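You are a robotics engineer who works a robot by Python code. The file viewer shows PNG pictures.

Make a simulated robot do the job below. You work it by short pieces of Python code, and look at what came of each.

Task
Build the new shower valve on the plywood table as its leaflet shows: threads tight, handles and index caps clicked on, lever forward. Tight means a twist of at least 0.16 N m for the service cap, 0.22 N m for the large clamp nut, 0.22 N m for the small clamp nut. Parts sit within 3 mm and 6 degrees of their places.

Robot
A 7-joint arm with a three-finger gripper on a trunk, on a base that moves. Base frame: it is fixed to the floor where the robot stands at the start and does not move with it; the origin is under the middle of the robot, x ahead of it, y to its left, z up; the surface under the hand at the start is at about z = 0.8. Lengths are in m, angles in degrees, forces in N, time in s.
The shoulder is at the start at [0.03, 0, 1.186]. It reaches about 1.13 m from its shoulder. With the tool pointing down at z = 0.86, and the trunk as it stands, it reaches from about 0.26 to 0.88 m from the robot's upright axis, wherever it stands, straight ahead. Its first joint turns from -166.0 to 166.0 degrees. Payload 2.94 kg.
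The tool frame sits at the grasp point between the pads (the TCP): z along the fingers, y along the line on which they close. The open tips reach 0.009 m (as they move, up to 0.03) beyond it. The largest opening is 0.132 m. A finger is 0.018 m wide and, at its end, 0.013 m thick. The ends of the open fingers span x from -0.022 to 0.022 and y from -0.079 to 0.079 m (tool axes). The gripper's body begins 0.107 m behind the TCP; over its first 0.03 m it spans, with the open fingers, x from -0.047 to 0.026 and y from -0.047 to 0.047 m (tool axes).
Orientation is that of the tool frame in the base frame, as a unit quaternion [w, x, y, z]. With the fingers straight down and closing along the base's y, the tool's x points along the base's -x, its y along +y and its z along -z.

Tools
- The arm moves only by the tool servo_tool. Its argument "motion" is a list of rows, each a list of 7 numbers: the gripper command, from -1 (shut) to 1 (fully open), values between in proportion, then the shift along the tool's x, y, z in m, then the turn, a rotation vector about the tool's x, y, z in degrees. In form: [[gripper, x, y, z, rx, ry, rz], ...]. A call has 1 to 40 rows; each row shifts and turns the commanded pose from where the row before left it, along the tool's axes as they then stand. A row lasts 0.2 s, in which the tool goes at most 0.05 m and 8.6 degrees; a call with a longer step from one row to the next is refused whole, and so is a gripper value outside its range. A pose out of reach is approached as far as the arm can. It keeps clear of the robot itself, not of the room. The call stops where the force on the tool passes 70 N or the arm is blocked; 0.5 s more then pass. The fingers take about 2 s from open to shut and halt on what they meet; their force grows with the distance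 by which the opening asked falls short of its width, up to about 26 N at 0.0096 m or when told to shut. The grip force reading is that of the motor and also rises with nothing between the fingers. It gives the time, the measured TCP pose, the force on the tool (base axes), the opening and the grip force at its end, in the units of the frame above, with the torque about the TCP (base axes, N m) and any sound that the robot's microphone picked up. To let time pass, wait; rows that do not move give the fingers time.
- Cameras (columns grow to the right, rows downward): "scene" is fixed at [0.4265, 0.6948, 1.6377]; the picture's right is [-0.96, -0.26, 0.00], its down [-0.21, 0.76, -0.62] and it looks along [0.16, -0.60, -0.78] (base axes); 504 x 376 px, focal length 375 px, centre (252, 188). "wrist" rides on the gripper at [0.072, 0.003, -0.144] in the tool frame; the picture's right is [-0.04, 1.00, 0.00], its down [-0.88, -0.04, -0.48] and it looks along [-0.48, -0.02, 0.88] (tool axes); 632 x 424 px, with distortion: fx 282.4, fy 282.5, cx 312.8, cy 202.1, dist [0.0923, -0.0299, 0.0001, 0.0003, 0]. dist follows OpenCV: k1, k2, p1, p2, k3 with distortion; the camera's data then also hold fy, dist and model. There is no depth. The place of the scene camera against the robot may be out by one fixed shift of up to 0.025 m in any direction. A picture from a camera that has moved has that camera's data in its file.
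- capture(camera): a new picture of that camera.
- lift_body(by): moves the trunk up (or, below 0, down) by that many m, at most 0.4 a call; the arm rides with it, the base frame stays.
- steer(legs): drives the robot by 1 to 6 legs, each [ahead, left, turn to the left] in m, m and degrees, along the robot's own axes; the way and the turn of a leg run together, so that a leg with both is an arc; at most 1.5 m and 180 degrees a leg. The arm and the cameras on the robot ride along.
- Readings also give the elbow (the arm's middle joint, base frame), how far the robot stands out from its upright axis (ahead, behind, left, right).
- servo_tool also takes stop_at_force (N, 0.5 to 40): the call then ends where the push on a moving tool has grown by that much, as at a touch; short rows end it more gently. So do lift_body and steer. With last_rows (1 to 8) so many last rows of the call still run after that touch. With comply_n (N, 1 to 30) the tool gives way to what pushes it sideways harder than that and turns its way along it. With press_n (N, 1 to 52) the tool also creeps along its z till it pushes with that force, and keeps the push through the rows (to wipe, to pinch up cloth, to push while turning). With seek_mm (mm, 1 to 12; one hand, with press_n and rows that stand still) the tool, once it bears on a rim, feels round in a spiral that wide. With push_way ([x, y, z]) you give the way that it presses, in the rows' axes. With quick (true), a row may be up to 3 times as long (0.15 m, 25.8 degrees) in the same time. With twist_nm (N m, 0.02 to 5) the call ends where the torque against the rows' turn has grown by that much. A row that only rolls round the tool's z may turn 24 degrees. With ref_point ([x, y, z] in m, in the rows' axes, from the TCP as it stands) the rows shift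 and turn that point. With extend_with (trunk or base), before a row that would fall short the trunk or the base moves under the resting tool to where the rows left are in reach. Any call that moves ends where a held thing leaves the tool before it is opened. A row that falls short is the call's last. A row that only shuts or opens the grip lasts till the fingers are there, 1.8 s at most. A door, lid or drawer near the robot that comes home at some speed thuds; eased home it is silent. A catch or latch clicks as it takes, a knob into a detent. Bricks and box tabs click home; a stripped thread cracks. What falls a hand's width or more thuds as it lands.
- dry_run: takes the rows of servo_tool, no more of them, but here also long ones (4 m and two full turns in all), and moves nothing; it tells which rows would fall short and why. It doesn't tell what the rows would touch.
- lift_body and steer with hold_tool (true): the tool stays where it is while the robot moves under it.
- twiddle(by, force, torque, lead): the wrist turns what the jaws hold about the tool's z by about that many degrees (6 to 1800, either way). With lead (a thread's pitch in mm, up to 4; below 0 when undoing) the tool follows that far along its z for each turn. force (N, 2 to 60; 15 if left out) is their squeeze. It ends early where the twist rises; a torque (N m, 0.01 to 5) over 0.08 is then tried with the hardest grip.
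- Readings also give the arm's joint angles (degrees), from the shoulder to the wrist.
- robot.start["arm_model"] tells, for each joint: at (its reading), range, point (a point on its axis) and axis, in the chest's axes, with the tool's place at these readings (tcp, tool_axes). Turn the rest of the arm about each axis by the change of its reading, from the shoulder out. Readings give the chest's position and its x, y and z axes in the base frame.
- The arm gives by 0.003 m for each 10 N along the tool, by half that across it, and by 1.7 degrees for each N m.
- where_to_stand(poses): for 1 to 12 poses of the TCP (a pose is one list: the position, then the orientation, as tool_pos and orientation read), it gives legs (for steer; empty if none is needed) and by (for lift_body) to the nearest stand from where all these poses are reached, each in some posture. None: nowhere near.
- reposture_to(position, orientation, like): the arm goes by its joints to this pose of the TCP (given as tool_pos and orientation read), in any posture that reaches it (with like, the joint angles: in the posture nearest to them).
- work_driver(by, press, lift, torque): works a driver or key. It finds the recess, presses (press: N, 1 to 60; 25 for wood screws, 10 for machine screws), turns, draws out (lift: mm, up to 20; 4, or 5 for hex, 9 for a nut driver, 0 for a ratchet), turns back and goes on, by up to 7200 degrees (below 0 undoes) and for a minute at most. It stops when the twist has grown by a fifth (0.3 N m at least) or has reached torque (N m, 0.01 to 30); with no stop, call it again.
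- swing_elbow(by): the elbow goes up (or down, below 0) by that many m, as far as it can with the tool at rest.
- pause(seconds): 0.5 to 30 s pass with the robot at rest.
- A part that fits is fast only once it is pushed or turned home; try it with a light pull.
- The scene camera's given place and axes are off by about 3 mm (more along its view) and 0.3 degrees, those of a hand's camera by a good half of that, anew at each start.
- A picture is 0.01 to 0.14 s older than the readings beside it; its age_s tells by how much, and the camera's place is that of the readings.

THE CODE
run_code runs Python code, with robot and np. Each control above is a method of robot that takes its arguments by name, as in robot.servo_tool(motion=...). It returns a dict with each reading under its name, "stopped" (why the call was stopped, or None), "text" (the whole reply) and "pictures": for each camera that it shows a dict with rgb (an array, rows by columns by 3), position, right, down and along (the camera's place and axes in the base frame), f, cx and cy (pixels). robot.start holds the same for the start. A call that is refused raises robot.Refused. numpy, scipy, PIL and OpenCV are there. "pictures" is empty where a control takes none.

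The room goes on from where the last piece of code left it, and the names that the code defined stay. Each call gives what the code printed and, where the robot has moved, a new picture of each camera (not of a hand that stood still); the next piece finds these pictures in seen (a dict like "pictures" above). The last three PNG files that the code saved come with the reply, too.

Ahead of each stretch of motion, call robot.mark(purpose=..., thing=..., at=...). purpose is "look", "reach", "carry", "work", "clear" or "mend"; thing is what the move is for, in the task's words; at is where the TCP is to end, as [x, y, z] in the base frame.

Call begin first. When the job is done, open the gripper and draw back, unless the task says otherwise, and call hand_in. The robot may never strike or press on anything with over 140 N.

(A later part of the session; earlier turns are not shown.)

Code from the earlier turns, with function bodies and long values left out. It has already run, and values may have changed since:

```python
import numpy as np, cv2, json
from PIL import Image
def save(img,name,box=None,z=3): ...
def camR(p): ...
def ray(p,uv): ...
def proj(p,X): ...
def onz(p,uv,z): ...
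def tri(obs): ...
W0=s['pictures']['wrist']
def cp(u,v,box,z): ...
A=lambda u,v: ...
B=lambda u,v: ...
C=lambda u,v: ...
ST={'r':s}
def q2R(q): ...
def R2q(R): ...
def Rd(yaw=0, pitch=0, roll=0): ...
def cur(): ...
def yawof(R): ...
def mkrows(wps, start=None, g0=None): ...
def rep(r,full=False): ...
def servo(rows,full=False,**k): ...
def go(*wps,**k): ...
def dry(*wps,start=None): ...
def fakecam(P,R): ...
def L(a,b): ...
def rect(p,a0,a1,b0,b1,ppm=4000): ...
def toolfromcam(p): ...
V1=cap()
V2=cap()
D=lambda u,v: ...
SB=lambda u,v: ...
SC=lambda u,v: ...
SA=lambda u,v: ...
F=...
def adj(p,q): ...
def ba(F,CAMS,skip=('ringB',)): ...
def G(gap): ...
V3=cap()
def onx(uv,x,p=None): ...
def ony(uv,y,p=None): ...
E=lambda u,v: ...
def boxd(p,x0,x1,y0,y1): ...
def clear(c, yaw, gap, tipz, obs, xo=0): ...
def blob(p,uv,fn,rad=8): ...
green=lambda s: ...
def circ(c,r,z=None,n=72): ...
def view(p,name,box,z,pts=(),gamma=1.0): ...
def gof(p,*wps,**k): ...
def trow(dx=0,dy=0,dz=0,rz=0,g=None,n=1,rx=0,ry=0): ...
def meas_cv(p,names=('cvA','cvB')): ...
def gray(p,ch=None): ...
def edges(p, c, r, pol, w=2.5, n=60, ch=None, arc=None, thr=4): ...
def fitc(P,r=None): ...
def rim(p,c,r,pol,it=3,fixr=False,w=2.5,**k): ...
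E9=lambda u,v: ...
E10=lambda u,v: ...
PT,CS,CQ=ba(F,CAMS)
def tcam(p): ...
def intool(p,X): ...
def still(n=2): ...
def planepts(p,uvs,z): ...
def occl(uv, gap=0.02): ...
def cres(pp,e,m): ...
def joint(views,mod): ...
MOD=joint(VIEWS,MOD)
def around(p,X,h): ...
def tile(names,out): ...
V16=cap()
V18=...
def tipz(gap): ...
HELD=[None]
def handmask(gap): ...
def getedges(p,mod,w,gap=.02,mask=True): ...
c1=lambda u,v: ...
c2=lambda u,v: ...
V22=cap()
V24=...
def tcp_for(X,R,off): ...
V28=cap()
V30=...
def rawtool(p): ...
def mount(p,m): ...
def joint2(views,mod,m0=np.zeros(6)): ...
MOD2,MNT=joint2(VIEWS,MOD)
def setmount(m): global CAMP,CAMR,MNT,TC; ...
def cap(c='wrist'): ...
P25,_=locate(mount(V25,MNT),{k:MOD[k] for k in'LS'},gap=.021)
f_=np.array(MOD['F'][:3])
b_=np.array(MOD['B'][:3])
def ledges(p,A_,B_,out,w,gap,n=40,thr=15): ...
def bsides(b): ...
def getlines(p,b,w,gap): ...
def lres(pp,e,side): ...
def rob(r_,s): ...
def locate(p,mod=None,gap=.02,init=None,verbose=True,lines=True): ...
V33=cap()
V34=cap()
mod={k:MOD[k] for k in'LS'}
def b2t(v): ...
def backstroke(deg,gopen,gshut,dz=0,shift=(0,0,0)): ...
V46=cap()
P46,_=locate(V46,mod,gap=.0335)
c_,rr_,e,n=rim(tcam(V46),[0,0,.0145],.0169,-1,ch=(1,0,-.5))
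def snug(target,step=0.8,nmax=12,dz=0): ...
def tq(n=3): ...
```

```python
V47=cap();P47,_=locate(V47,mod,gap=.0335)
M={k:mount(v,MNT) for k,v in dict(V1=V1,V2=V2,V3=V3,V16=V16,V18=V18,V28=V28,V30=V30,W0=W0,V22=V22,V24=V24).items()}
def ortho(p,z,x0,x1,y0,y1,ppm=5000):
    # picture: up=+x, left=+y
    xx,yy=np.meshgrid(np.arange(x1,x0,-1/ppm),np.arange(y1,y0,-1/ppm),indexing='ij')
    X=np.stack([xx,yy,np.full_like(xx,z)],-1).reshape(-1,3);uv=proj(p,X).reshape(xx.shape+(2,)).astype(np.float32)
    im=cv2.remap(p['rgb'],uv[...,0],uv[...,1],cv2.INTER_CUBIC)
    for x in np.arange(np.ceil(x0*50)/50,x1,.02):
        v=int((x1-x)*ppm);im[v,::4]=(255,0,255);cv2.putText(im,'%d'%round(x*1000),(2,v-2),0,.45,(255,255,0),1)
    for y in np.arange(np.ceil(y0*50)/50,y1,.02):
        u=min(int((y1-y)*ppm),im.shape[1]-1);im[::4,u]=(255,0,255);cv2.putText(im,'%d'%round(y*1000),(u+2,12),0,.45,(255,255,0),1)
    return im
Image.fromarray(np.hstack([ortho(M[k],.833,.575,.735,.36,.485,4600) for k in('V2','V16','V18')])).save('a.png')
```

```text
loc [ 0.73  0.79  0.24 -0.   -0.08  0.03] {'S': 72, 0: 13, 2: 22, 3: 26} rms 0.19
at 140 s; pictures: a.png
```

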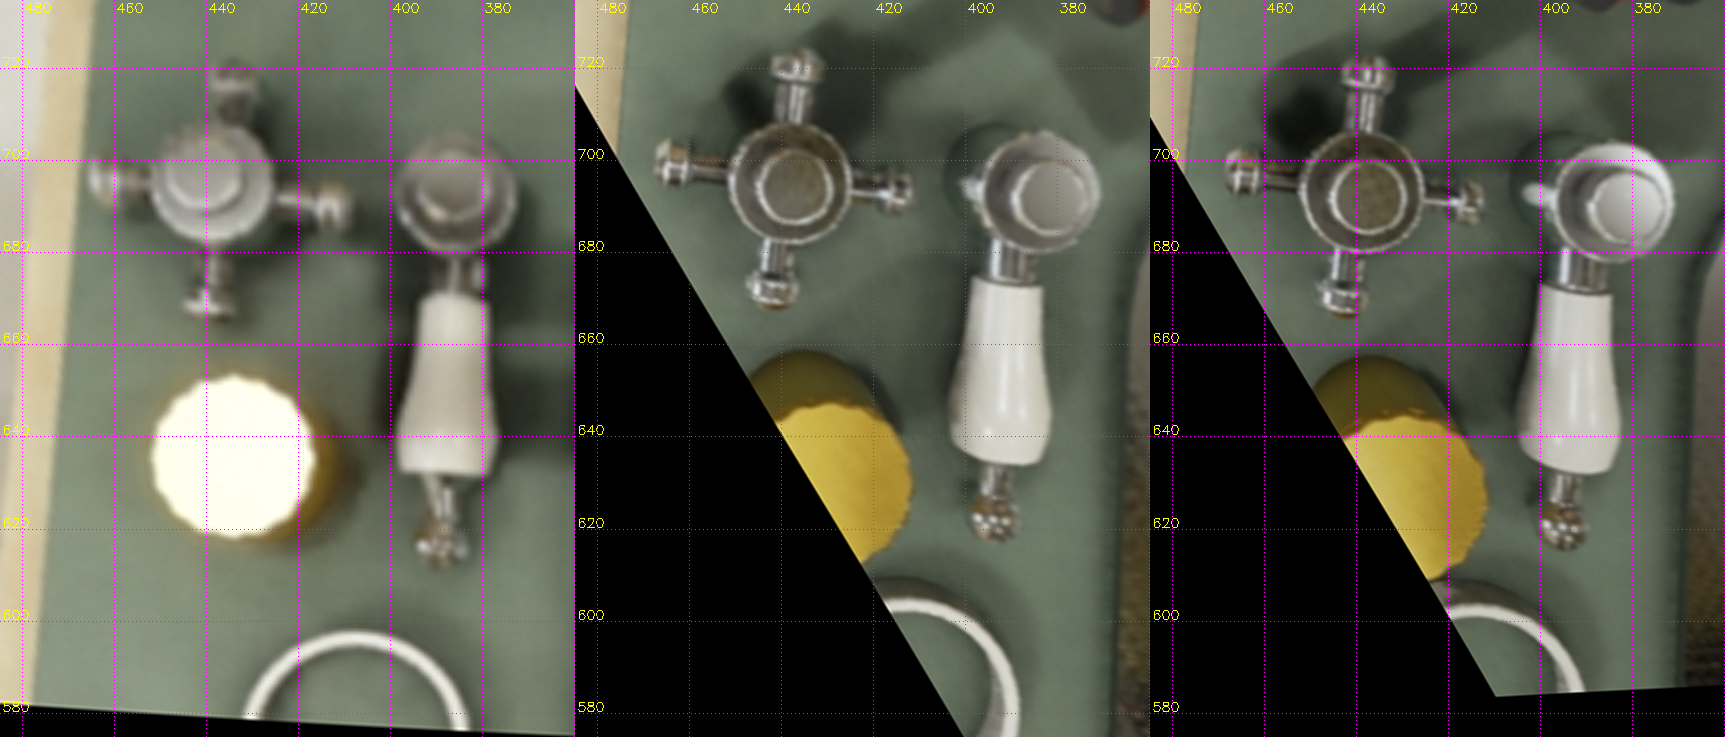

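```python
OB={'p1':(.640,.390,.011,.841),'p2':(.652,.3895,.0095,.84),'p3':(.665,.389,.008,.838),'ball':(.619,.392,.006,.836),'hub':(.692,.386,.0135,.846),'cx':(.670,.4405,.006,.839),'cx2':(.68,.44,.004,.838),'cxh':(.694,.438,.0135,.847),'cx3':(.692,.414,.006,.839),'cx4':(.696,.463,.006,.839)}
print([(y,float(clear((.6355,.432),y,.044,.8285,OB)[0])) for y in range(-180,180,10) if clear((.6355,.432),y,.044,.8285,OB)[0]>0])
```

```text
[(40, 0.4), (50, 4.4), (60, 9.6), (70, 4.8)]
at 140 s; pictures: none, as the robot has not moved
```

```python
HELD[0]=None
robot.mark(purpose='clear',thing='service cap',at=[0.632,-0.158,0.935])
r=servo(trow(g=G(.044)))
p,R=toolfromcam(V47)
cB=np.array([.6355,.432,.8445])
robot.mark(purpose='reach',thing='service cap',at=[cB[0],cB[1],0.858])
r=servo(mkrows([(p+[0,0,.034],None,None,.017),([.633,-.10,.94],Rd(39),None,.03),([.635,.39,.925],Rd(58),None,.048),([cB[0],cB[1],.905],Rd(60),None,.025),([cB[0],cB[1],.888],None,None,.012),*still(3)],start=(p,R)))
V48=cap()
CH=(1,0,-.5)
c_,rr_,e,n=rim(V48,cB,.0169,-1,w=6,ch=CH);print(c_,rr_,e,n,intool(V48,c_))
view(V48,'a.png',(200,70,430,230),5,[circ(c_,rr_)])
```

```text
t 141.3 p [ 0.6337 -0.1601  0.8961] yaw 35.2 z [-0.0006  0.0019 -1.    ] F [-1.0, -0.7, 0.2] T [0.02, -0.02, 0.01] gap 0.0434 0.1 J [15.0, 28.0, 32.4, 79.5, 0.3, 39.6, -50.4] stop: None
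    {'mean force': [0.6, 0.63, -0.38], "joints allow a turn about the tool's z of": [220.0, -120.0]}
t 146.8 p [0.6421 0.4328 0.8902] yaw 59.5 z [-0.0062 -0.0012 -1.    ] F [0.2, -0.1, 0.7] T [0.02, 0.02, 0.01] gap 0.0434 0.1 J [-35.2, 47.1, 22.3, 57.5, 0.3, 53.1, -24.5] stop: None
    {'mean force': [0.06, -0.02, 0.04], "joints allow a turn about the tool's z of": [190.0, -140.0]}
[0.6344 0.4324 0.8445] 0.017145342024216834 0.48 60 [ 3.77  5.11 46.16]
at 147 s; pictures: scene, wrist, a.png
```

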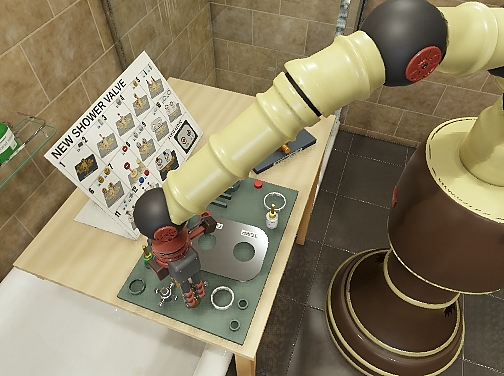

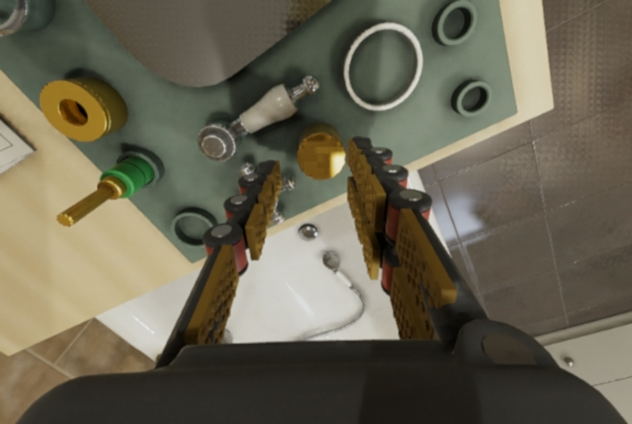

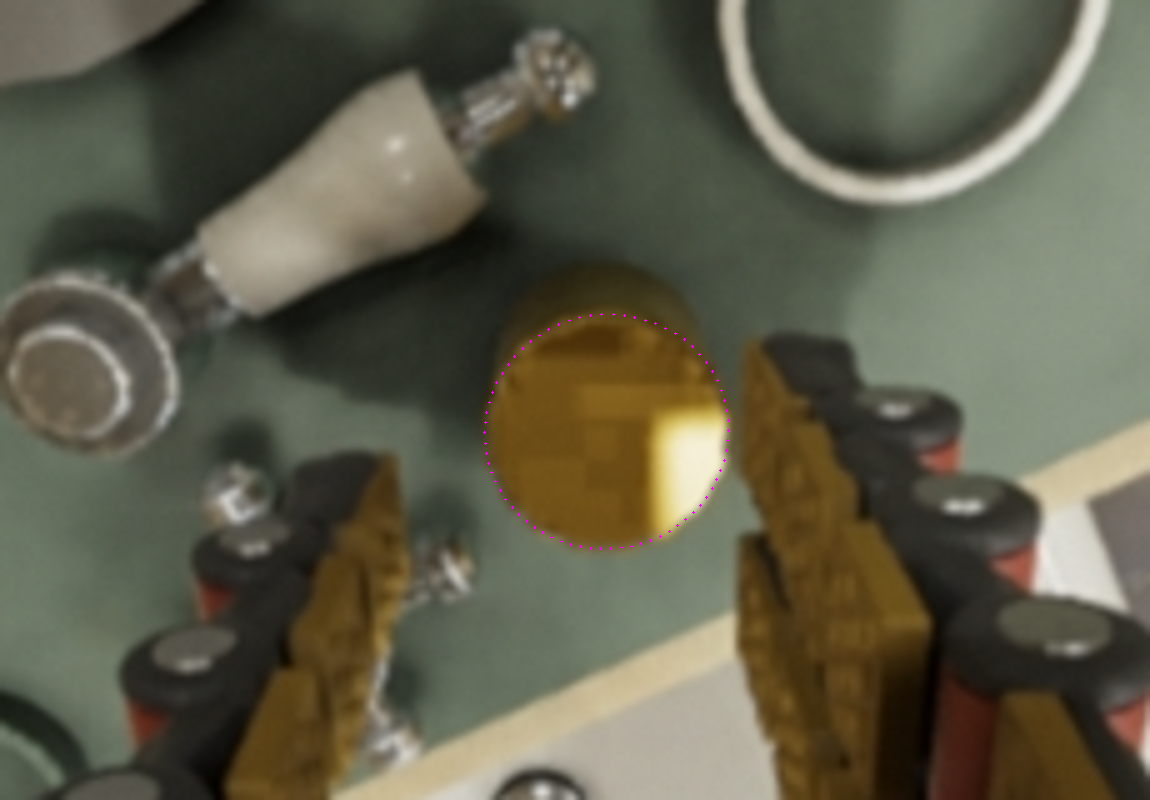

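```python
r=servo(trow(3.7,5.1,10,n=2)+trow(0,0,21.5,n=4)+trow(n=2),stop_at_force=4)
V49=cap();c_,rr_,e,n=rim(V49,c_,.017,-1,w=5,ch=CH);d=intool(V49,c_);print(c_,rr_,e,n,d)
if not r['stopped'] and np.hypot(d[0],d[1])<3:
    r=servo(trow(d[0]*.8,d[1]*.8,0,g=G(.042))+trow(g=G(.02))+trow(g=G(.02)))
    V50=cap();c_,rr_,e,n=rim(V50,c_,.017,-1,w=3,ch=CH);print(c_,rr_,e,n,intool(V50,c_))
    view(V50,'a.png',(260,125,375,225),7,[circ(c_,rr_),circ(c_,.017,.8125)],gamma=.8)
```

```text
t 148.7 p [0.6361 0.4324 0.8568] yaw 59.5 z [-0.0062 -0.0012 -1.    ] F [-1.1, 0.8, 0.1] T [0.02, 0.01, -0.02] gap 0.0434 0.1 J [-35.3, 48.7, 23.4, 57.5, 0.3, 50.3, -24.4] stop: None
    {'mean force': [0.03, -0.31, -0.08], "joints allow a turn about the tool's z of": [190.0, -140.0]}
[0.6352 0.4341 0.8445] 0.017053902085365426 0.54 59 [ 0.    1.19 12.42]
t 150.1 p [0.636  0.4324 0.8579] yaw 59.5 z [-0.0079 -0.0022 -1.    ] F [0.0, -1.0, 0.1] T [0.02, -0.01, -0.02] gap 0.0332 25.9 J [-35.4, 48.6, 23.4, 57.5, 0.3, 50.5, -24.3] stop: None
    {'mean force': [0.16, -0.22, 0.86], "joints allow a turn about the tool's z of": [190.0, -140.0]}
[0.6342 0.4331 0.8445] 0.01732788092631006 0.51 50 [-0.62 -0.27 14.09]
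at 150 s; pictures: scene, wrist, a.png
```

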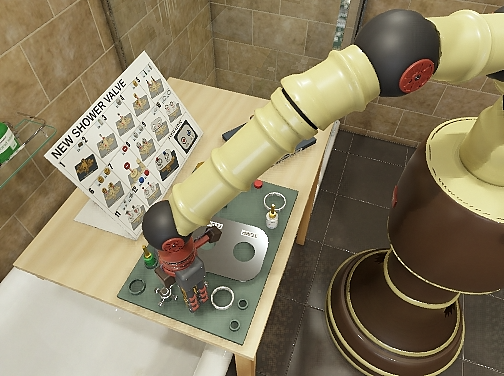

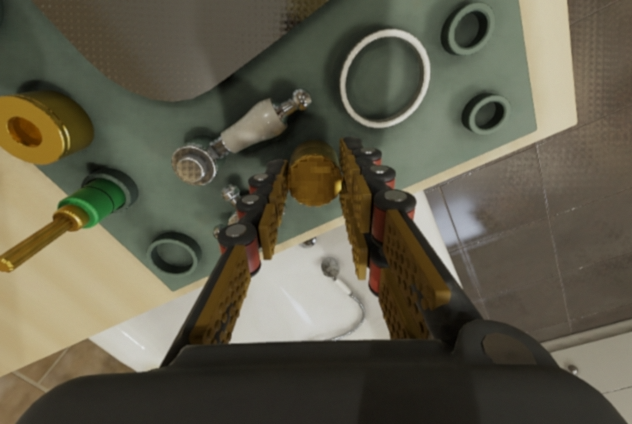

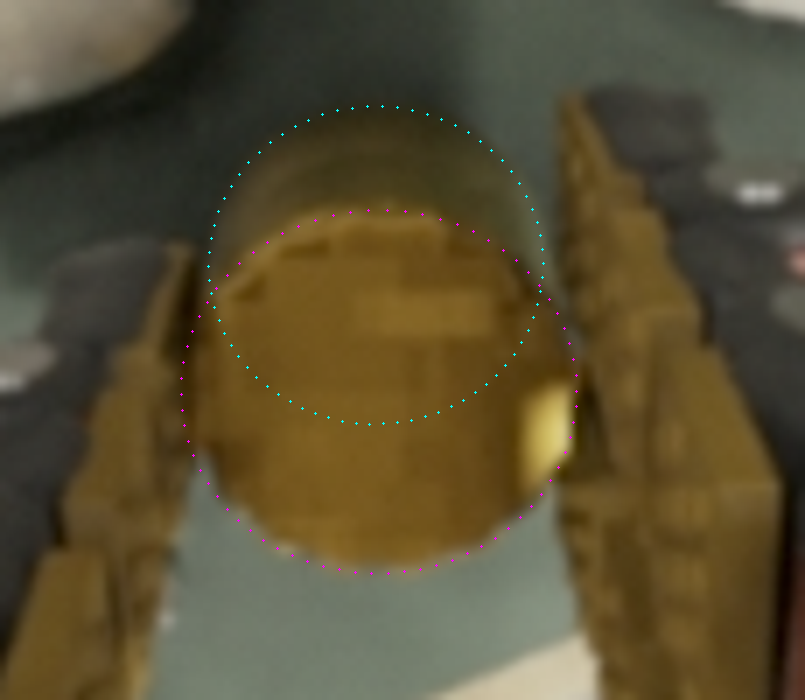

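```python
HELD[0]=(.017,.0133,.0453);off=np.array([-.2,-.1,45.3]);Rb=Rd(152);H=tcp_for([f_[0],f_[1],.877+.006],Rb,off)
robot.mark(purpose='carry',thing='service cap',at=[f_[0],f_[1],0.9])
p,R=toolfromcam(V50)
r=gof(V50,(p+[0,0,.03],None,None,.015),(p+[0,-.02,.075],Rd(66),None,.03),([.6,.19,.94],Rd(105),None,.048),(H+[0.004,.03,.016],Rd(149),None,.045),(H+[0,0,.008],Rb,None,.016),(H,None,None,.01),*still(3))
V51=cap();P51,_=locate(V51,mod,gap=.0335);d=intool(P51,f_);print(d)
c_,rr_,e,n=rim(tcam(V51),[0,0,.0133],.017,-1,ch=CH);print(c_*1000,rr_,e,n)
if np.hypot(d[0],d[1])<5:
    r=servo(trow(d[0]-off[0],d[1]-off[1],3,n=1)+trow(0,0,d[2]-45.3-3-2.5,n=4)+trow(n=2),stop_at_force=5)
    V52=cap();P52,_=locate(V52,mod,gap=.0335);d=intool(P52,f_);print(d)
    T,R=toolfromcam(P52)
    view(P52,'a.png',(260,100,375,225),7,[circ(f_,.0125,.8455),T+R.apply(circ(off/1000,.017)),T+R.apply(circ(off/1000,.017,.0133))],gamma=.8)
```

```text
t 155.1 p [ 0.5516 -0.0937  0.9234] yaw 151.6 z [ 0.0029  0.0034 -1.    ] F [-1.3, -0.6, -0.8] T [0.0, -0.03, -0.01] gap 0.0332 25.9 J [10.4, 14.1, 37.2, 94.0, 0.4, 34.3, -162.3] stop: None
    {'mean force': [-0.1, 0.05, -0.92], "joints allow a turn about the tool's z of": [330.0, -10.0]}
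loc [ 0.34  0.11 -0.32  0.01  0.02  0.01] {'L': 72, 'S': 72, 0: 26, 1: 32, 2: 8} rms 0.22
[ 0.92 -1.22 61.51]
[ 0.8902  0.1329 13.3   ] 0.016579305672877437 0.4 45
t 156.6 p [ 0.5545 -0.0933  0.9097] yaw 151.6 z [ 0.0029  0.0034 -1.    ] F [-0.8, -0.5, 0.0] T [0.01, 0.0, -0.02] gap 0.0332 26.4 J [10.3, 15.5, 37.7, 93.2, 0.5, 33.3, -162.3] stop: None
    {'mean force': [0.06, -0.21, -1.12], "joints allow a turn about the tool's z of": [330.0, -10.0]}
loc [ 0.6  -0.09 -0.01  0.01  0.04  0.02] {'L': 72, 'S': 72, 0: 26, 1: 30, 2: 8} rms 0.22
[-1.33  0.27 48.42]
at 157 s; pictures: scene, wrist, a.png
```

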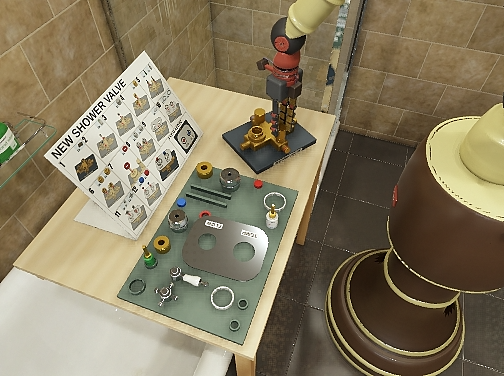

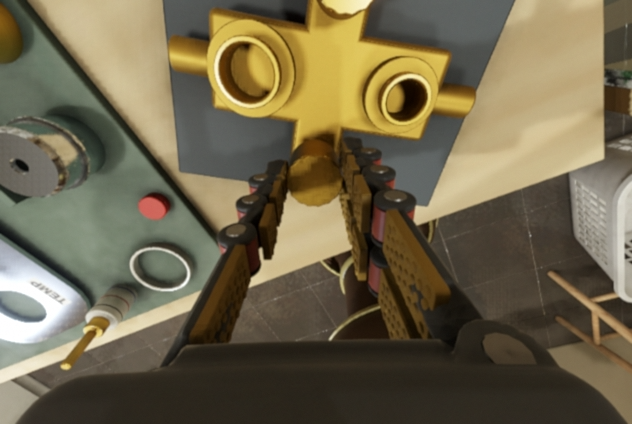

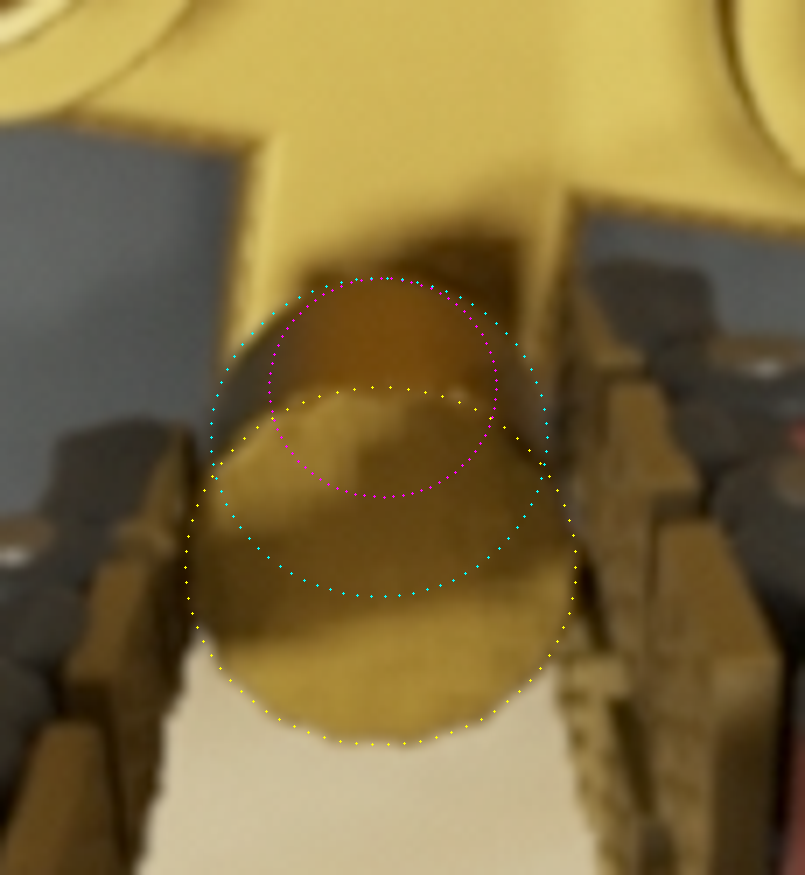

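```python
r=servo(trow(-1.1,0.2,1)+trow(0,0,14,n=6),stop_at_force=5)
V53=cap();P53,_=locate(V53,mod,gap=.0335);print(intool(P53,f_),toolfromcam(P53)[0])
```

```text
t 158.6 p [ 0.5531 -0.0934  0.9007] yaw 151.6 z [ 0.0029  0.0034 -1.    ] F [-1.0, -0.3, -1.1] T [-0.05, 0.02, 0.01] gap 0.0332 26.2 J [10.2, 16.1, 38.1, 93.1, 0.4, 32.3, -162.1] stop: stopped in row 7: the force on the tool changed by as much as was asked; the commanded pose now lies on the row's line, as far along as the tool got
    {"joints allow a turn about the tool's z of": [330.0, -10.0], 'stopped in row 7': "the force on the tool changed by as much as was asked; the commanded pose now lies on the row's line, as far along as the tool got"}
loc [0.14 0.47 0.46 0.05 0.05 0.02] {'L': 72, 'S': 72, 0: 25, 1: 31, 2: 8} rms 0.25
[ 0.27  0.14 39.37] [ 0.5522 -0.0924  0.901 ]
at 159 s; pictures: scene, wrist
```

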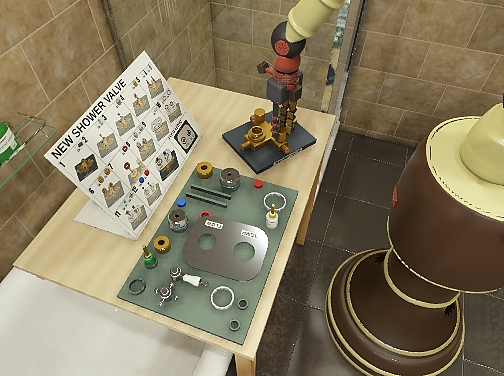

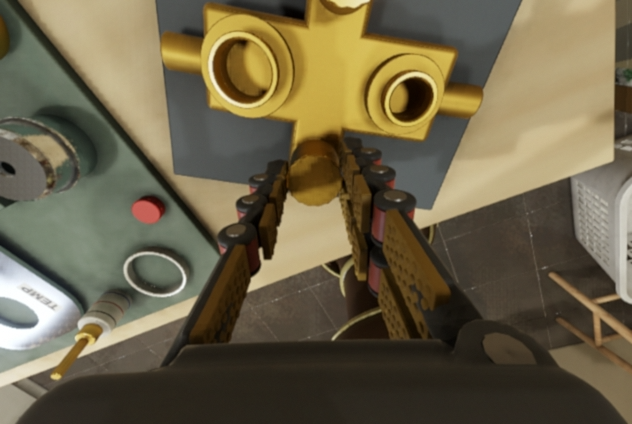

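```python
robot.mark(purpose='work',thing='service cap',at=[f_[0],f_[1],0.896])
def J7(): return ST['r']['joint angles'][6]
def screw(tgt,gap,nstroke,press=4,tw=0.11,speeds=(16,16,12,10,10),first=True,md=None,backlast=None):
    tot=0
    for k in range(nstroke):
        if k or not first:
            F_=np.array(ST['r']['wrist_force'])*[1,1,0]
            backstroke(J7()+163,gap+.009,gap-.014,dz=-0.8,shift=np.clip(F_*.12,-.6,.6))
        j0=J7();deg=165-j0;sp=speeds[min(k,len(speeds)-1)]
        r=servo(trow(rz=deg,n=min(40,int(np.ceil(deg/sp)))),press_n=press,twist_nm=tw);tot+=J7()-j0
        p=cap();P,_=locate(p,md or mod,gap=gap,verbose=False);print('   stroke',k,'total %.0f'%tot,intool(P,tgt),'z %.4f'%toolfromcam(P)[0][2],_.round(1))
        if r['stopped']: break
    return r
r=screw(f_,.0335,4)
```

```text
t 163.2 p [ 0.5523 -0.0925  0.8997] yaw -175.3 z [-0.0001  0.002  -1.    ] F [-0.7, 0.2, 4.4] T [0.01, 0.05, 0.06] gap 0.0332 25.9 J [10.1, 16.6, 37.7, 93.3, 0.2, 32.1, 165.1] stop: None
    {"joints allow a turn about the tool's z of": [0.0, -330.0]}
   stroke 0 total 327 [ 0.15  0.21 38.06] z 0.8997 [ 0.4 -0.2  0.7 -0.   0.1 -0. ]
t 168.6 p [ 0.5519 -0.0923  0.8995] yaw 152.9 z [-0.0024 -0.0015 -1.    ] F [0.0, 1.1, 1.5] T [-0.01, 0.0, -0.01] gap 0.0332 25.2 J [10.2, 16.2, 38.5, 92.9, 0.2, 32.3, -163.3] stop: None
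    {'mean force': [0.17, 0.63, 0.47], "joints allow a turn about the tool's z of": [330.0, -10.0]}
t 173.3 p [ 0.5526 -0.0916  0.8982] yaw -175.5 z [ 0.006   0.0002 -1.    ] F [-0.3, 1.4, 4.1] T [-0.03, -0.03, -0.01] gap 0.0332 26.2 J [10.2, 16.4, 38.1, 93.4, 0.4, 31.6, 165.0] stop: None
    {"joints allow a turn about the tool's z of": [0.0, -330.0]}
   stroke 1 total 656 [ 0.73  0.22 36.41] z 0.8981 [ 0.7 -0.2  0.2 -0.   0.1  0.2]
t 178.6 p [ 0.5535 -0.0925  0.8984] yaw 152.7 z [-0.0005  0.0063 -1.    ] F [0.2, 1.4, -0.5] T [0.02, 0.0, -0.01] gap 0.0332 25.6 J [10.3, 16.4, 38.5, 92.7, 0.8, 32.3, -163.8] stop: None
    {'mean force': [-0.05, 0.22, 0.31], "joints allow a turn about the tool's z of": [330.0, -10.0]}
t 184.6 p [ 0.5523 -0.0925  0.8959] yaw -175.9 z [ 0.  0. -1.] F [-1.3, 0.6, 3.3] T [0.02, 0.01, 0.03] gap 0.0332 26.7 J [10.2, 16.7, 38.2, 93.0, 0.3, 31.8, 165.4] stop: None
    {"joints allow a turn about the tool's z of": [0.0, -330.0]}
   stroke 2 total 985 [ 0.22  0.26 34.64] z 0.8963 [0.4 0.4 0.7 0.  0.1 0. ]
t 190.0 p [ 0.5527 -0.0921  0.8956] yaw 152.6 z [-0.001   0.0044 -1.    ] F [0.8, 1.5, 0.3] T [0.07, -0.04, 0.02] gap 0.0332 25.7 J [10.3, 16.4, 38.8, 92.6, 0.7, 32.1, -163.4] stop: None
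    {'mean force': [0.37, 0.92, -0.16], "joints allow a turn about the tool's z of": [330.0, -10.0]}
t 192.4 p [ 0.553  -0.0922  0.8953] yaw 74.9 z [ 0.0032  0.0024 -1.    ] F [1.6, 0.3, -0.4] T [-0.02, -0.04, -0.11] gap 0.0332 25.7 J [10.2, 16.3, 38.8, 92.8, 0.5, 31.6, -85.5] stop: stopped in row 10: the torque grew by the amount asked; the commanded pose is now the measured one
    {"joints allow a turn about the tool's z of": [250.0, -80.0], 'stopped in row 10': 'the torque grew by the amount asked; the commanded pose is now the measured one'}
   stroke 3 total 1063 [ 0.44  0.08 33.94] z 0.8956 [ 0.7 -1.3  0.8  0.1 -0.  -0.1]
at 192 s; pictures: scene, wrist
```

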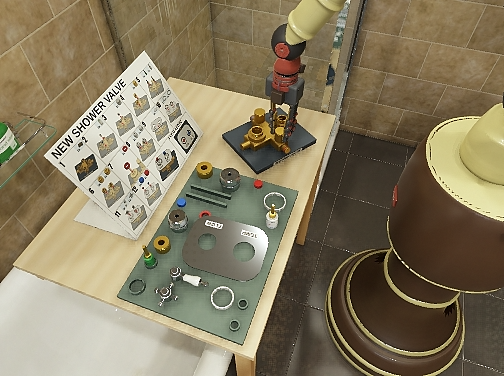

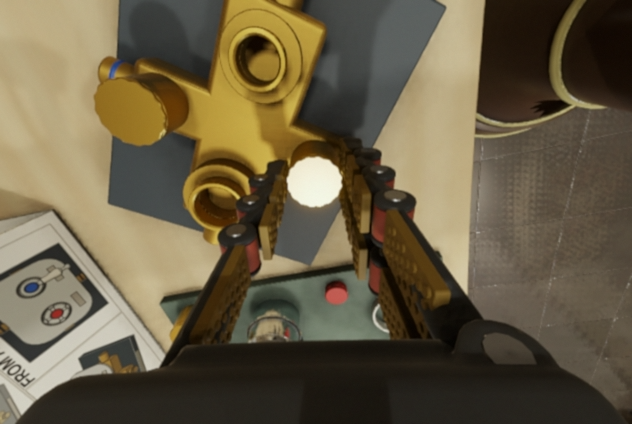

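```python
r=snug(0.235,step=1.2,nmax=8);tq(2)
```

```text
0 J7 -84.8 yaw 74.2 [0.03, 0.03, 0.18] [0.7, 0.0, 0.9] []
1 J7 -83.6 yaw 73.0 [0.03, -0.06, 0.17] [-0.1, 0.2, 1.5] []
2 J7 -82.4 yaw 71.8 [0.03, -0.03, 0.16] [0.4, 0.3, 0.5] []
3 J7 -81.2 yaw 70.5 [-0.02, -0.04, 0.2] [0.5, -0.1, -0.6] []
4 J7 -80.1 yaw 69.5 [0.03, -0.04, 0.24] [0.2, 0.4, 0.4] []
[0.19, 0.18] 0.185
at 195 s; pictures: scene, wrist
```

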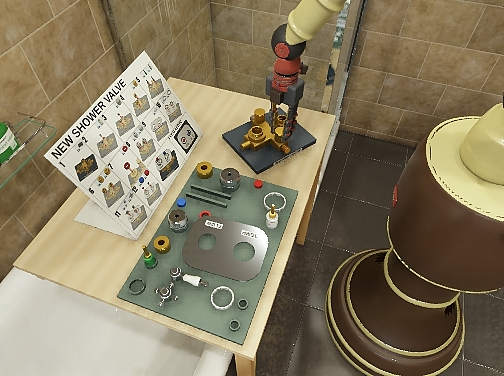

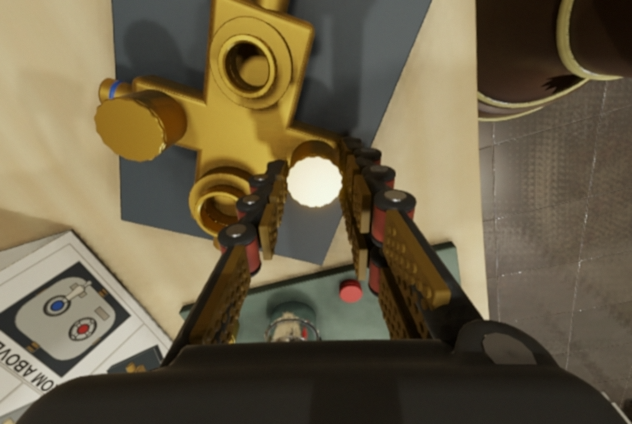

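```python
r=servo(trow(rz=6,n=4)+trow(n=1),twist_nm=0.12);tq(2)
V54=cap();P54,_=locate(V54,mod,gap=.0335)
```

```text
t 196.5 p [ 0.5529 -0.0926  0.8951] yaw 63.3 z [ 0.0045  0.0004 -1.    ] F [-0.4, -0.9, -0.2] T [-0.02, -0.03, 0.24] gap 0.0332 25.9 J [10.2, 16.4, 38.7, 92.8, 0.3, 31.6, -73.8] stop: None
    {"joints allow a turn about the tool's z of": [240.0, -100.0]}
[0.24, 0.23] 0.235
loc [ 0.55 -0.93  0.57  0.11  0.04 -0.03] {'L': 20, 'S': 66, 0: 20, 2: 19, 3: 22} rms 0.29
at 197 s; pictures: scene, wrist
```

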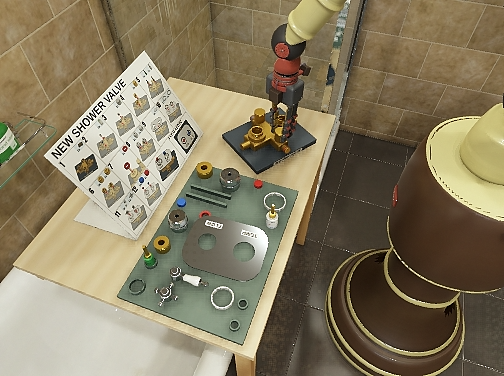

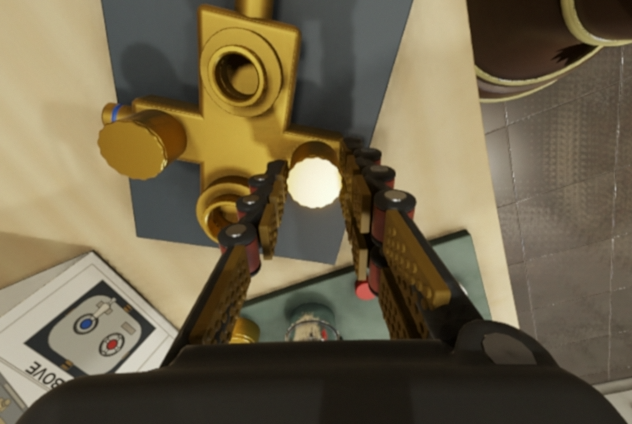

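```python
X,e=tri([(V33,np.array([514.5,175.])),(V34,np.array([570.5,206.])),(CS['S'],F['stemW']['S']),(M['W0'],F['stemW']['W0'])]);print(X,e);cW=X.copy()
X,e=tri([(V48,np.array([64.,219.])),(V50,np.array([5.,264.])),(M['V3'],F['stemG']['V3']),(M['V2'],F['stemG']['V2'])]);print(X,e);cG=X.copy()
view(V34,'/tmp/t/0.bmp',(440,105,590,225),6,[circ(cW,.015,.8125),circ(cW,.015,.850),circ(cW,.008,.862),circ(cW,.004,cW[2])])
view(V48,'/tmp/t/1.bmp',(45,130,185,240),6,[circ(cG,.011,.8205),circ(cG,.011,.850),circ(cG,.007,.86),circ(cG,.004,cG[2])])
tile(['/tmp/t/0.bmp','/tmp/t/1.bmp'],'a.png')
l_=np.array(MOD['L'][:3]);s_=np.array(MOD['S'][:3])
view(P25,'/tmp/t/0.bmp',around(P25,l_,48),8,[circ(l_,.016),circ(l_,.0157,l_[2]-.026),circ(l_,.0195),circ(l_,.028,l_[2]-.014)])
view(P53,'/tmp/t/1.bmp',around(P53,s_,48),8,[circ(s_,.012),circ(s_,.0117,s_[2]-.026),circ(s_,.0155),circ(s_,.024,s_[2]-.015)])
tile(['/tmp/t/0.bmp','/tmp/t/1.bmp'],'b.png')
```

```text
[0.5102 0.1841 0.8951] [2.01, 4.02, 0.43, 1.27]
[0.7661 0.3709 0.8932] [1.94, 3.42, 1.44, 1.53]
at 197 s; pictures: a.png, b.png
```

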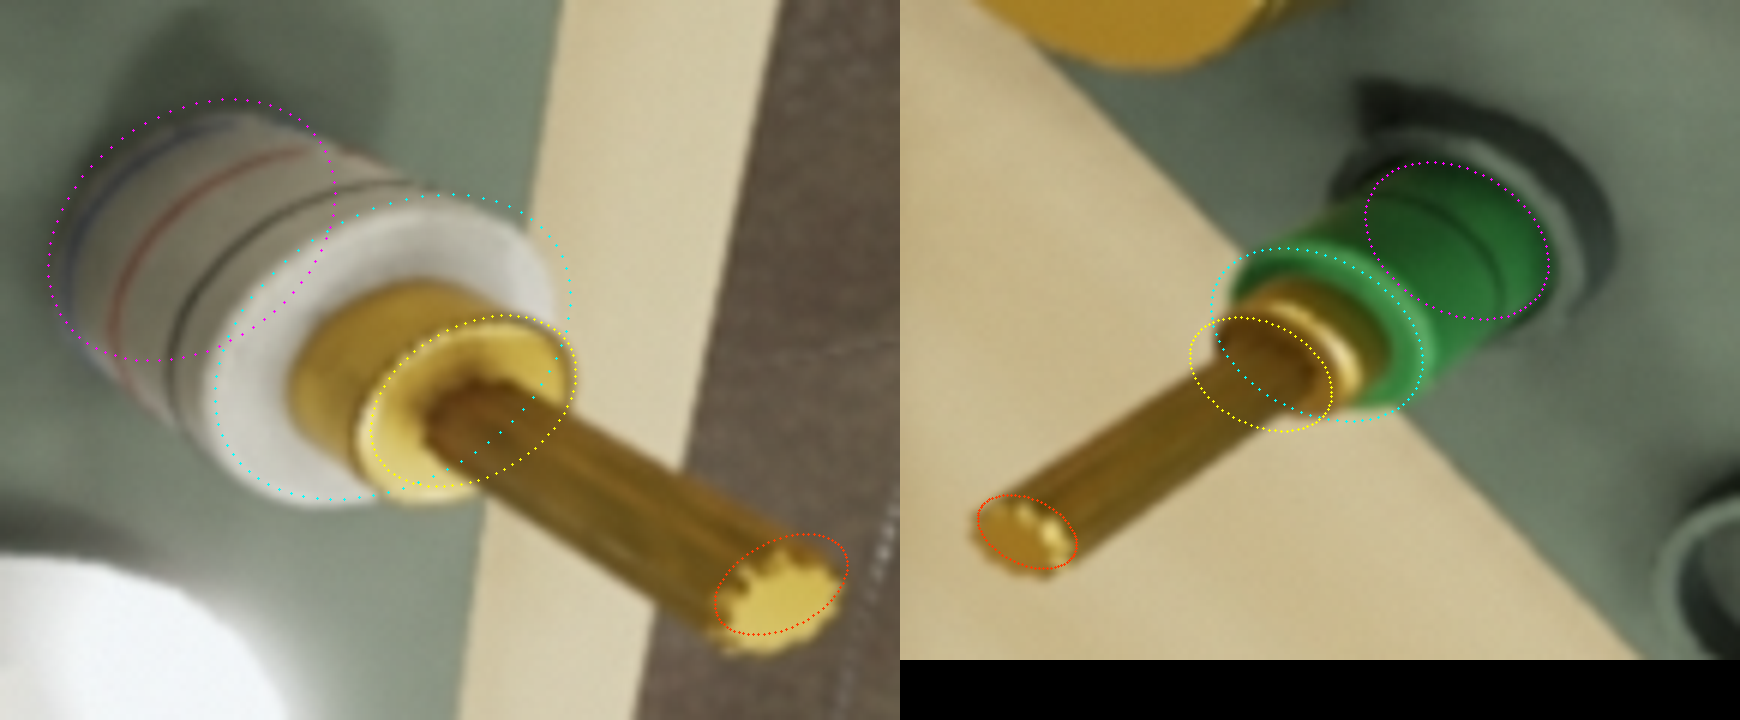

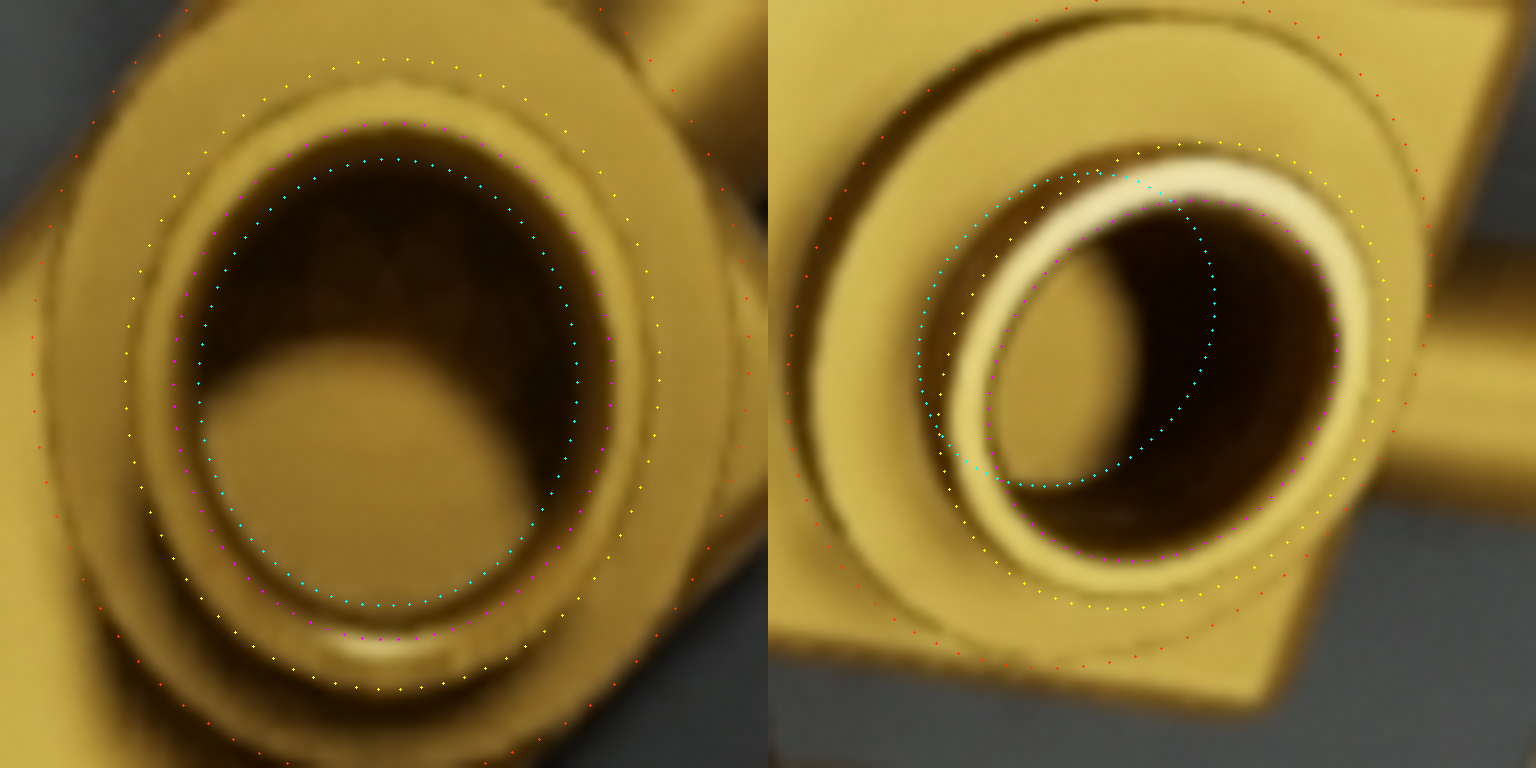

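```python
HELD[0]=None
robot.mark(purpose='clear',thing='service cap',at=[0.552,-0.092,0.935])
r=servo(trow(g=G(.044)))
V55=cap();p,R=toolfromcam(V55)
cW=np.array([.511,.185,.849])
robot.mark(purpose='reach',thing='white cartridge',at=[cW[0],cW[1],0.871])
r=gof(V55,(p+[0,0,.034],None,None,.017),([.545,-.05,.945],Rd(61),None,.03),([cW[0],cW[1]-.01,.945],Rd(55),None,.045),([cW[0],cW[1],.925],Rd(55),None,.02),([cW[0],cW[1],.892],None,None,.014),*still(3))
V56=cap()
c_,rr_,e,n=rim(V56,cW,.015,-1,w=6,ch=(0,0,1));print(c_,rr_,e,n,intool(V56,c_))
view(V56,'a.png',(240,110,400,250),7,[circ(c_,rr_),circ(c_,.015,.8125),circ(c_,.0085,.861),circ(c_,.0045,.894)])
```

```text
t 198.0 p [ 0.5533 -0.0929  0.8953] yaw 62.9 z [ 0.0038 -0.0024 -1.    ] F [-0.2, -0.3, -0.2] T [0.0, -0.01, -0.02] gap 0.0435 0.1 J [10.1, 16.4, 38.7, 92.8, 0.2, 31.7, -73.2] stop: None
    {'mean force': [-0.6, -0.86, -0.81], "joints allow a turn about the tool's z of": [240.0, -100.0]}
t 201.7 p [0.5107 0.1834 0.8939] yaw 55.2 z [-0.0009  0.0018 -1.    ] F [-0.6, -0.1, -0.1] T [0.0, -0.01, 0.02] gap 0.0435 0.2 J [-20.8, 14.9, 39.5, 95.0, 0.5, 30.3, -34.7] stop: None
    {'mean force': [0.14, 0.06, -0.6], "joints allow a turn about the tool's z of": [200.0, -130.0]}
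[0.5107 0.1849 0.849 ] 0.015096121975391386 0.22 54 [ 0.27 -1.21 44.86]
at 202 s; pictures: scene, wrist, a.png
```

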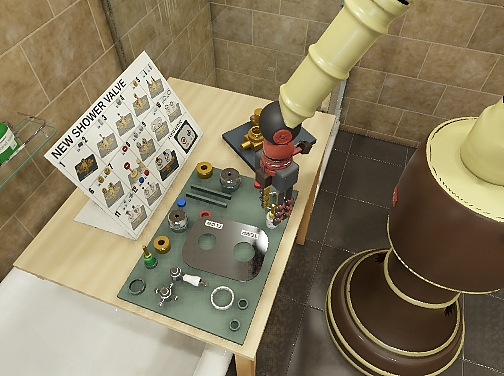

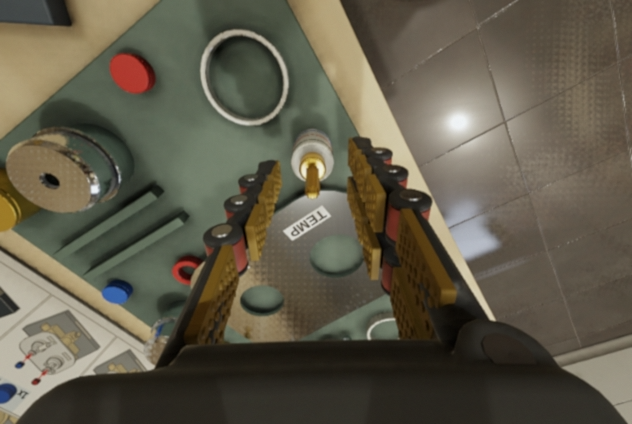

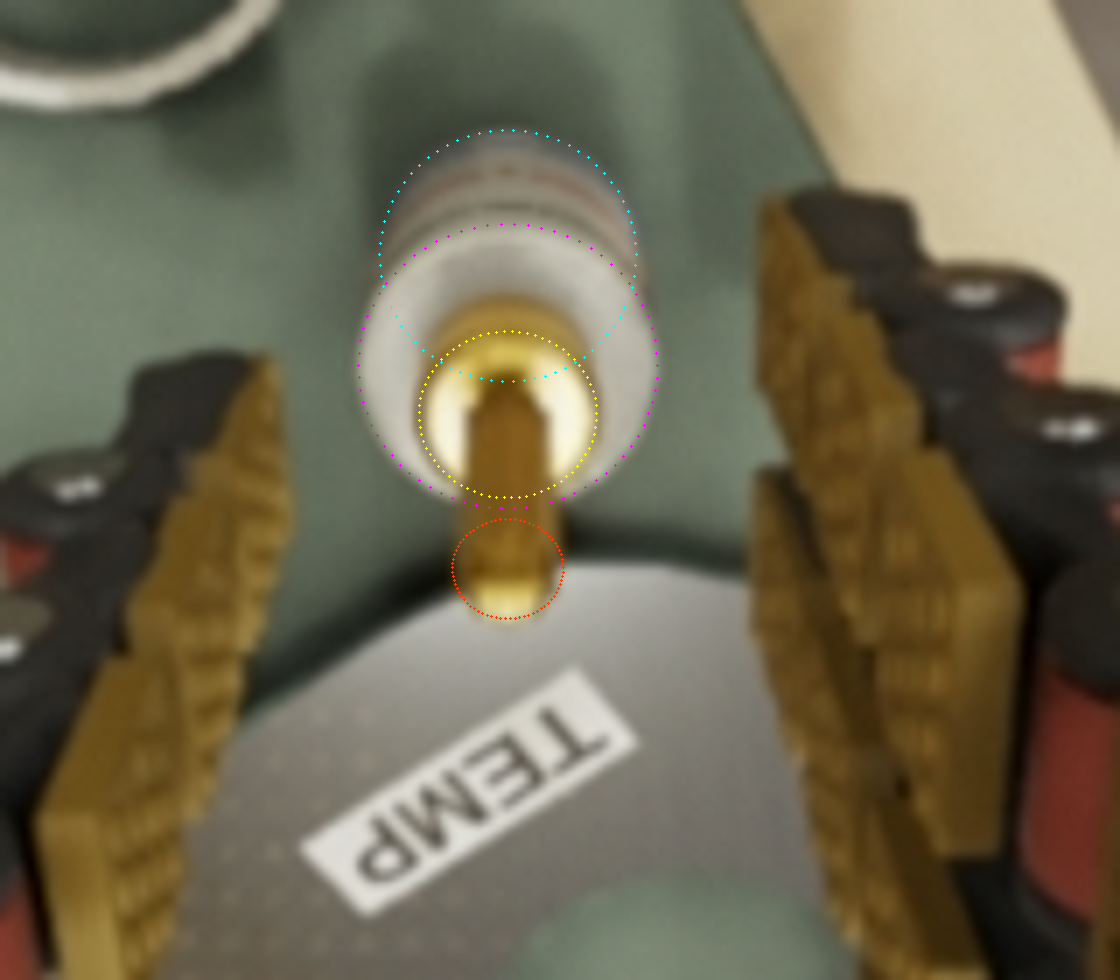

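```python
r=servo(trow(0.2,-1.2,11,n=2)+trow(0,0,11.8,n=2)+trow(n=2),stop_at_force=4)
V57=cap();c_,rr_,e,n=rim(V57,c_,.015,-1,w=5,ch=(0,0,1));d=intool(V57,c_);print(c_,rr_,e,n,d)
if not r['stopped'] and np.hypot(d[0],d[1])<3:
    r=servo(trow(d[0]*.7,d[1]*.7,0,g=G(.038))+trow(g=G(.018))+trow(g=G(.018)))
    V58=cap();c_,rr_,e,n=rim(V58,c_,.015,-1,w=3,ch=(0,0,1));print(c_,rr_,e,n,intool(V58,c_))
    view(V58,'a.png',(250,120,385,240),7,[circ(c_,rr_),circ(c_,.015,.8125),circ(c_,.0085,.861),circ(c_,.0045,.894)],gamma=.8)
```

```text
t 203.2 p [0.5136 0.1832 0.8705] yaw 55.2 z [-0.0009  0.0018 -1.    ] F [-0.1, -0.2, 0.0] T [-0.02, 0.0, -0.02] gap 0.0435 0.1 J [-20.6, 17.2, 40.5, 93.8, 0.5, 28.3, -35.0] stop: None
    {'mean force': [-0.14, -0.06, -0.14], "joints allow a turn about the tool's z of": [200.0, -130.0]}
[0.5112 0.1841 0.849 ] 0.014668680733156785 0.46 51 [ 0.95  1.25 20.86]
t 204.5 p [0.5114 0.1831 0.8703] yaw 55.2 z [-0.0027  0.0008 -1.    ] F [-0.1, -0.2, 1.0] T [-0.05, 0.01, 0.0] gap 0.029 26.2 J [-20.7, 17.0, 40.6, 94.0, 0.4, 28.2, -34.7] stop: None
    {'mean force': [0.48, -0.52, 0.27], "joints allow a turn about the tool's z of": [200.0, -130.0]}
[0.5113 0.1832 0.849 ] 0.014295442358733087 0.41 50 [ 0.12 -0.31 20.83]
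at 205 s; pictures: scene, wrist, a.png
```

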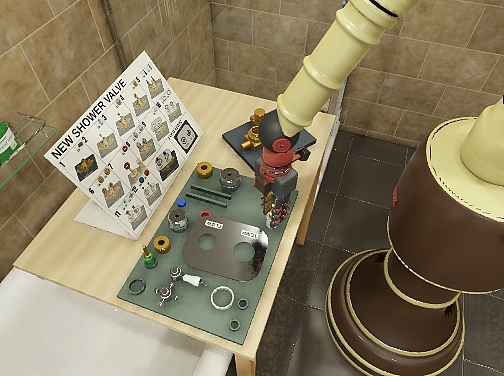

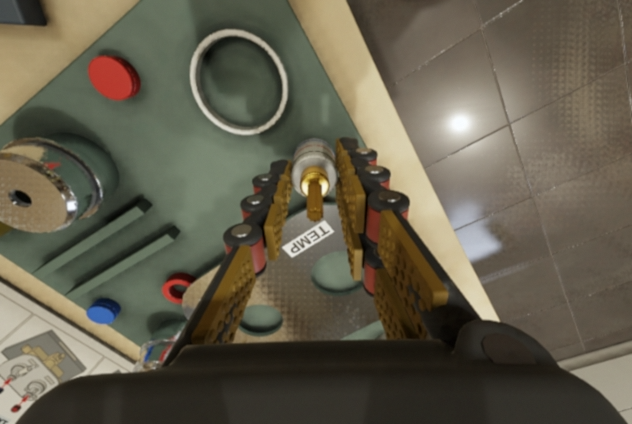

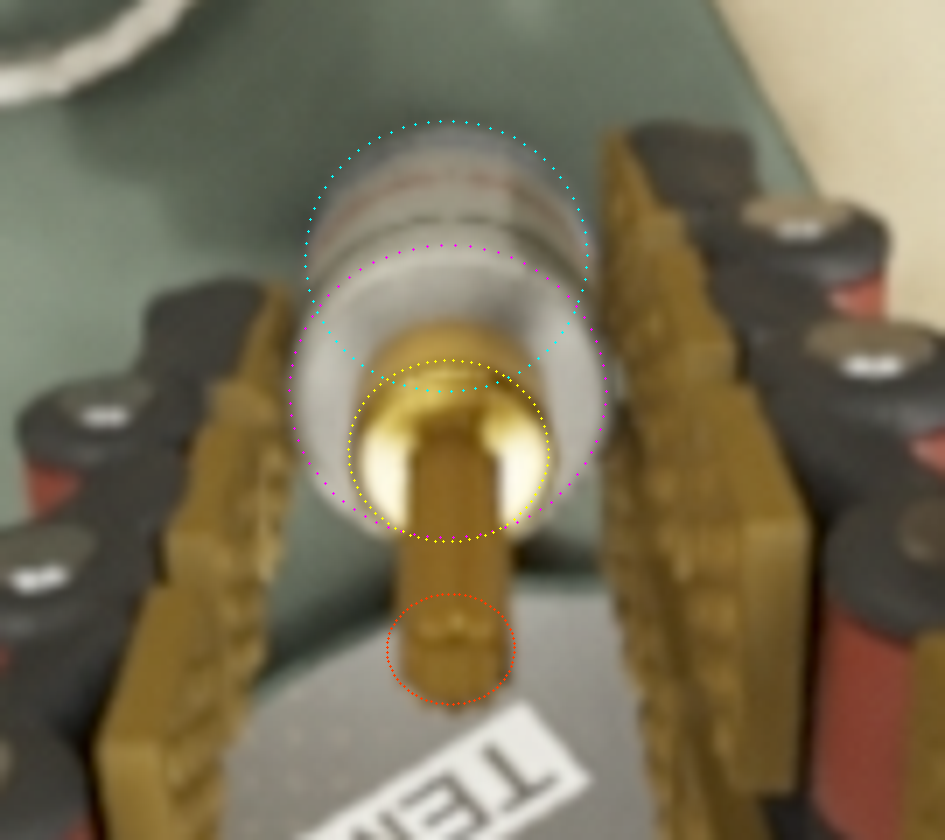

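```python
HELD[0]=(.015,-.024,.0575);off=np.array([-.3,.1,57.5]);Rb=Rd(50);H=tcp_for([l_[0],l_[1],l_[2]+.011],Rb,off)
robot.mark(purpose='carry',thing='white cartridge',at=[l_[0],l_[1],0.903])
p,R=toolfromcam(V58)
r=gof(V58,(p+[0,0,.03],None,None,.015),(p+[0.008,-.025,.075],None,None,.03),(H+[-.012,.03,.016],Rb,None,.04),(H+[0,0,.008],Rb,None,.016),(H,None,None,.01),*still(3))
V59=cap();P59,_=locate(V59,mod,gap=.029);d=intool(P59,l_);print(d)
T,R=toolfromcam(P59)
view(P59,'a.png',(250,105,385,240),7,[circ(l_,.016),T+R.apply(circ(off/1000,.015)),T+R.apply(circ(off/1000,.0145,.021)),T+R.apply(circ(off/1000,.0043,-.024))],gamma=.8)
if np.hypot(d[0],d[1])<5:
    r=servo(trow((d[0]-off[0])*.85,(d[1]-off[1])*.85,d[2]-off[2]-2.5,n=2)+trow(n=2),stop_at_force=4)
    V60=cap();P60,_=locate(V60,mod,gap=.029);d=intool(P60,l_);print(d)
    T,R=toolfromcam(P60)
    view(P60,'b.png',(270,110,360,190),10,[circ(l_,.016),T+R.apply(circ(off/1000,.015))],gamma=.8)
```

```text
t 206.3 p [0.5395 0.1073 0.9491] yaw 54.0 z [-0.0009  0.0063 -1.    ] F [0.3, -0.5, 0.1] T [-0.08, 0.02, 0.01] gap 0.0177 0.0 J [-11.3, 10.9, 36.5, 95.9, 0.9, 36.5, -43.4] stop: stopped in row 7: the held thing left the tool; the commanded pose is now the measured one
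    {"joints allow a turn about the tool's z of": [210.0, -120.0], 'stopped in row 7': 'the held thing left the tool; the commanded pose is now the measured one'}
loc [-0.46 -0.56 -0.02 -0.02  0.01 -0.  ] {0: 38} rms 0.09
[ 109.02 -183.56   77.22]
at 206 s; pictures: scene, wrist, a.png
```

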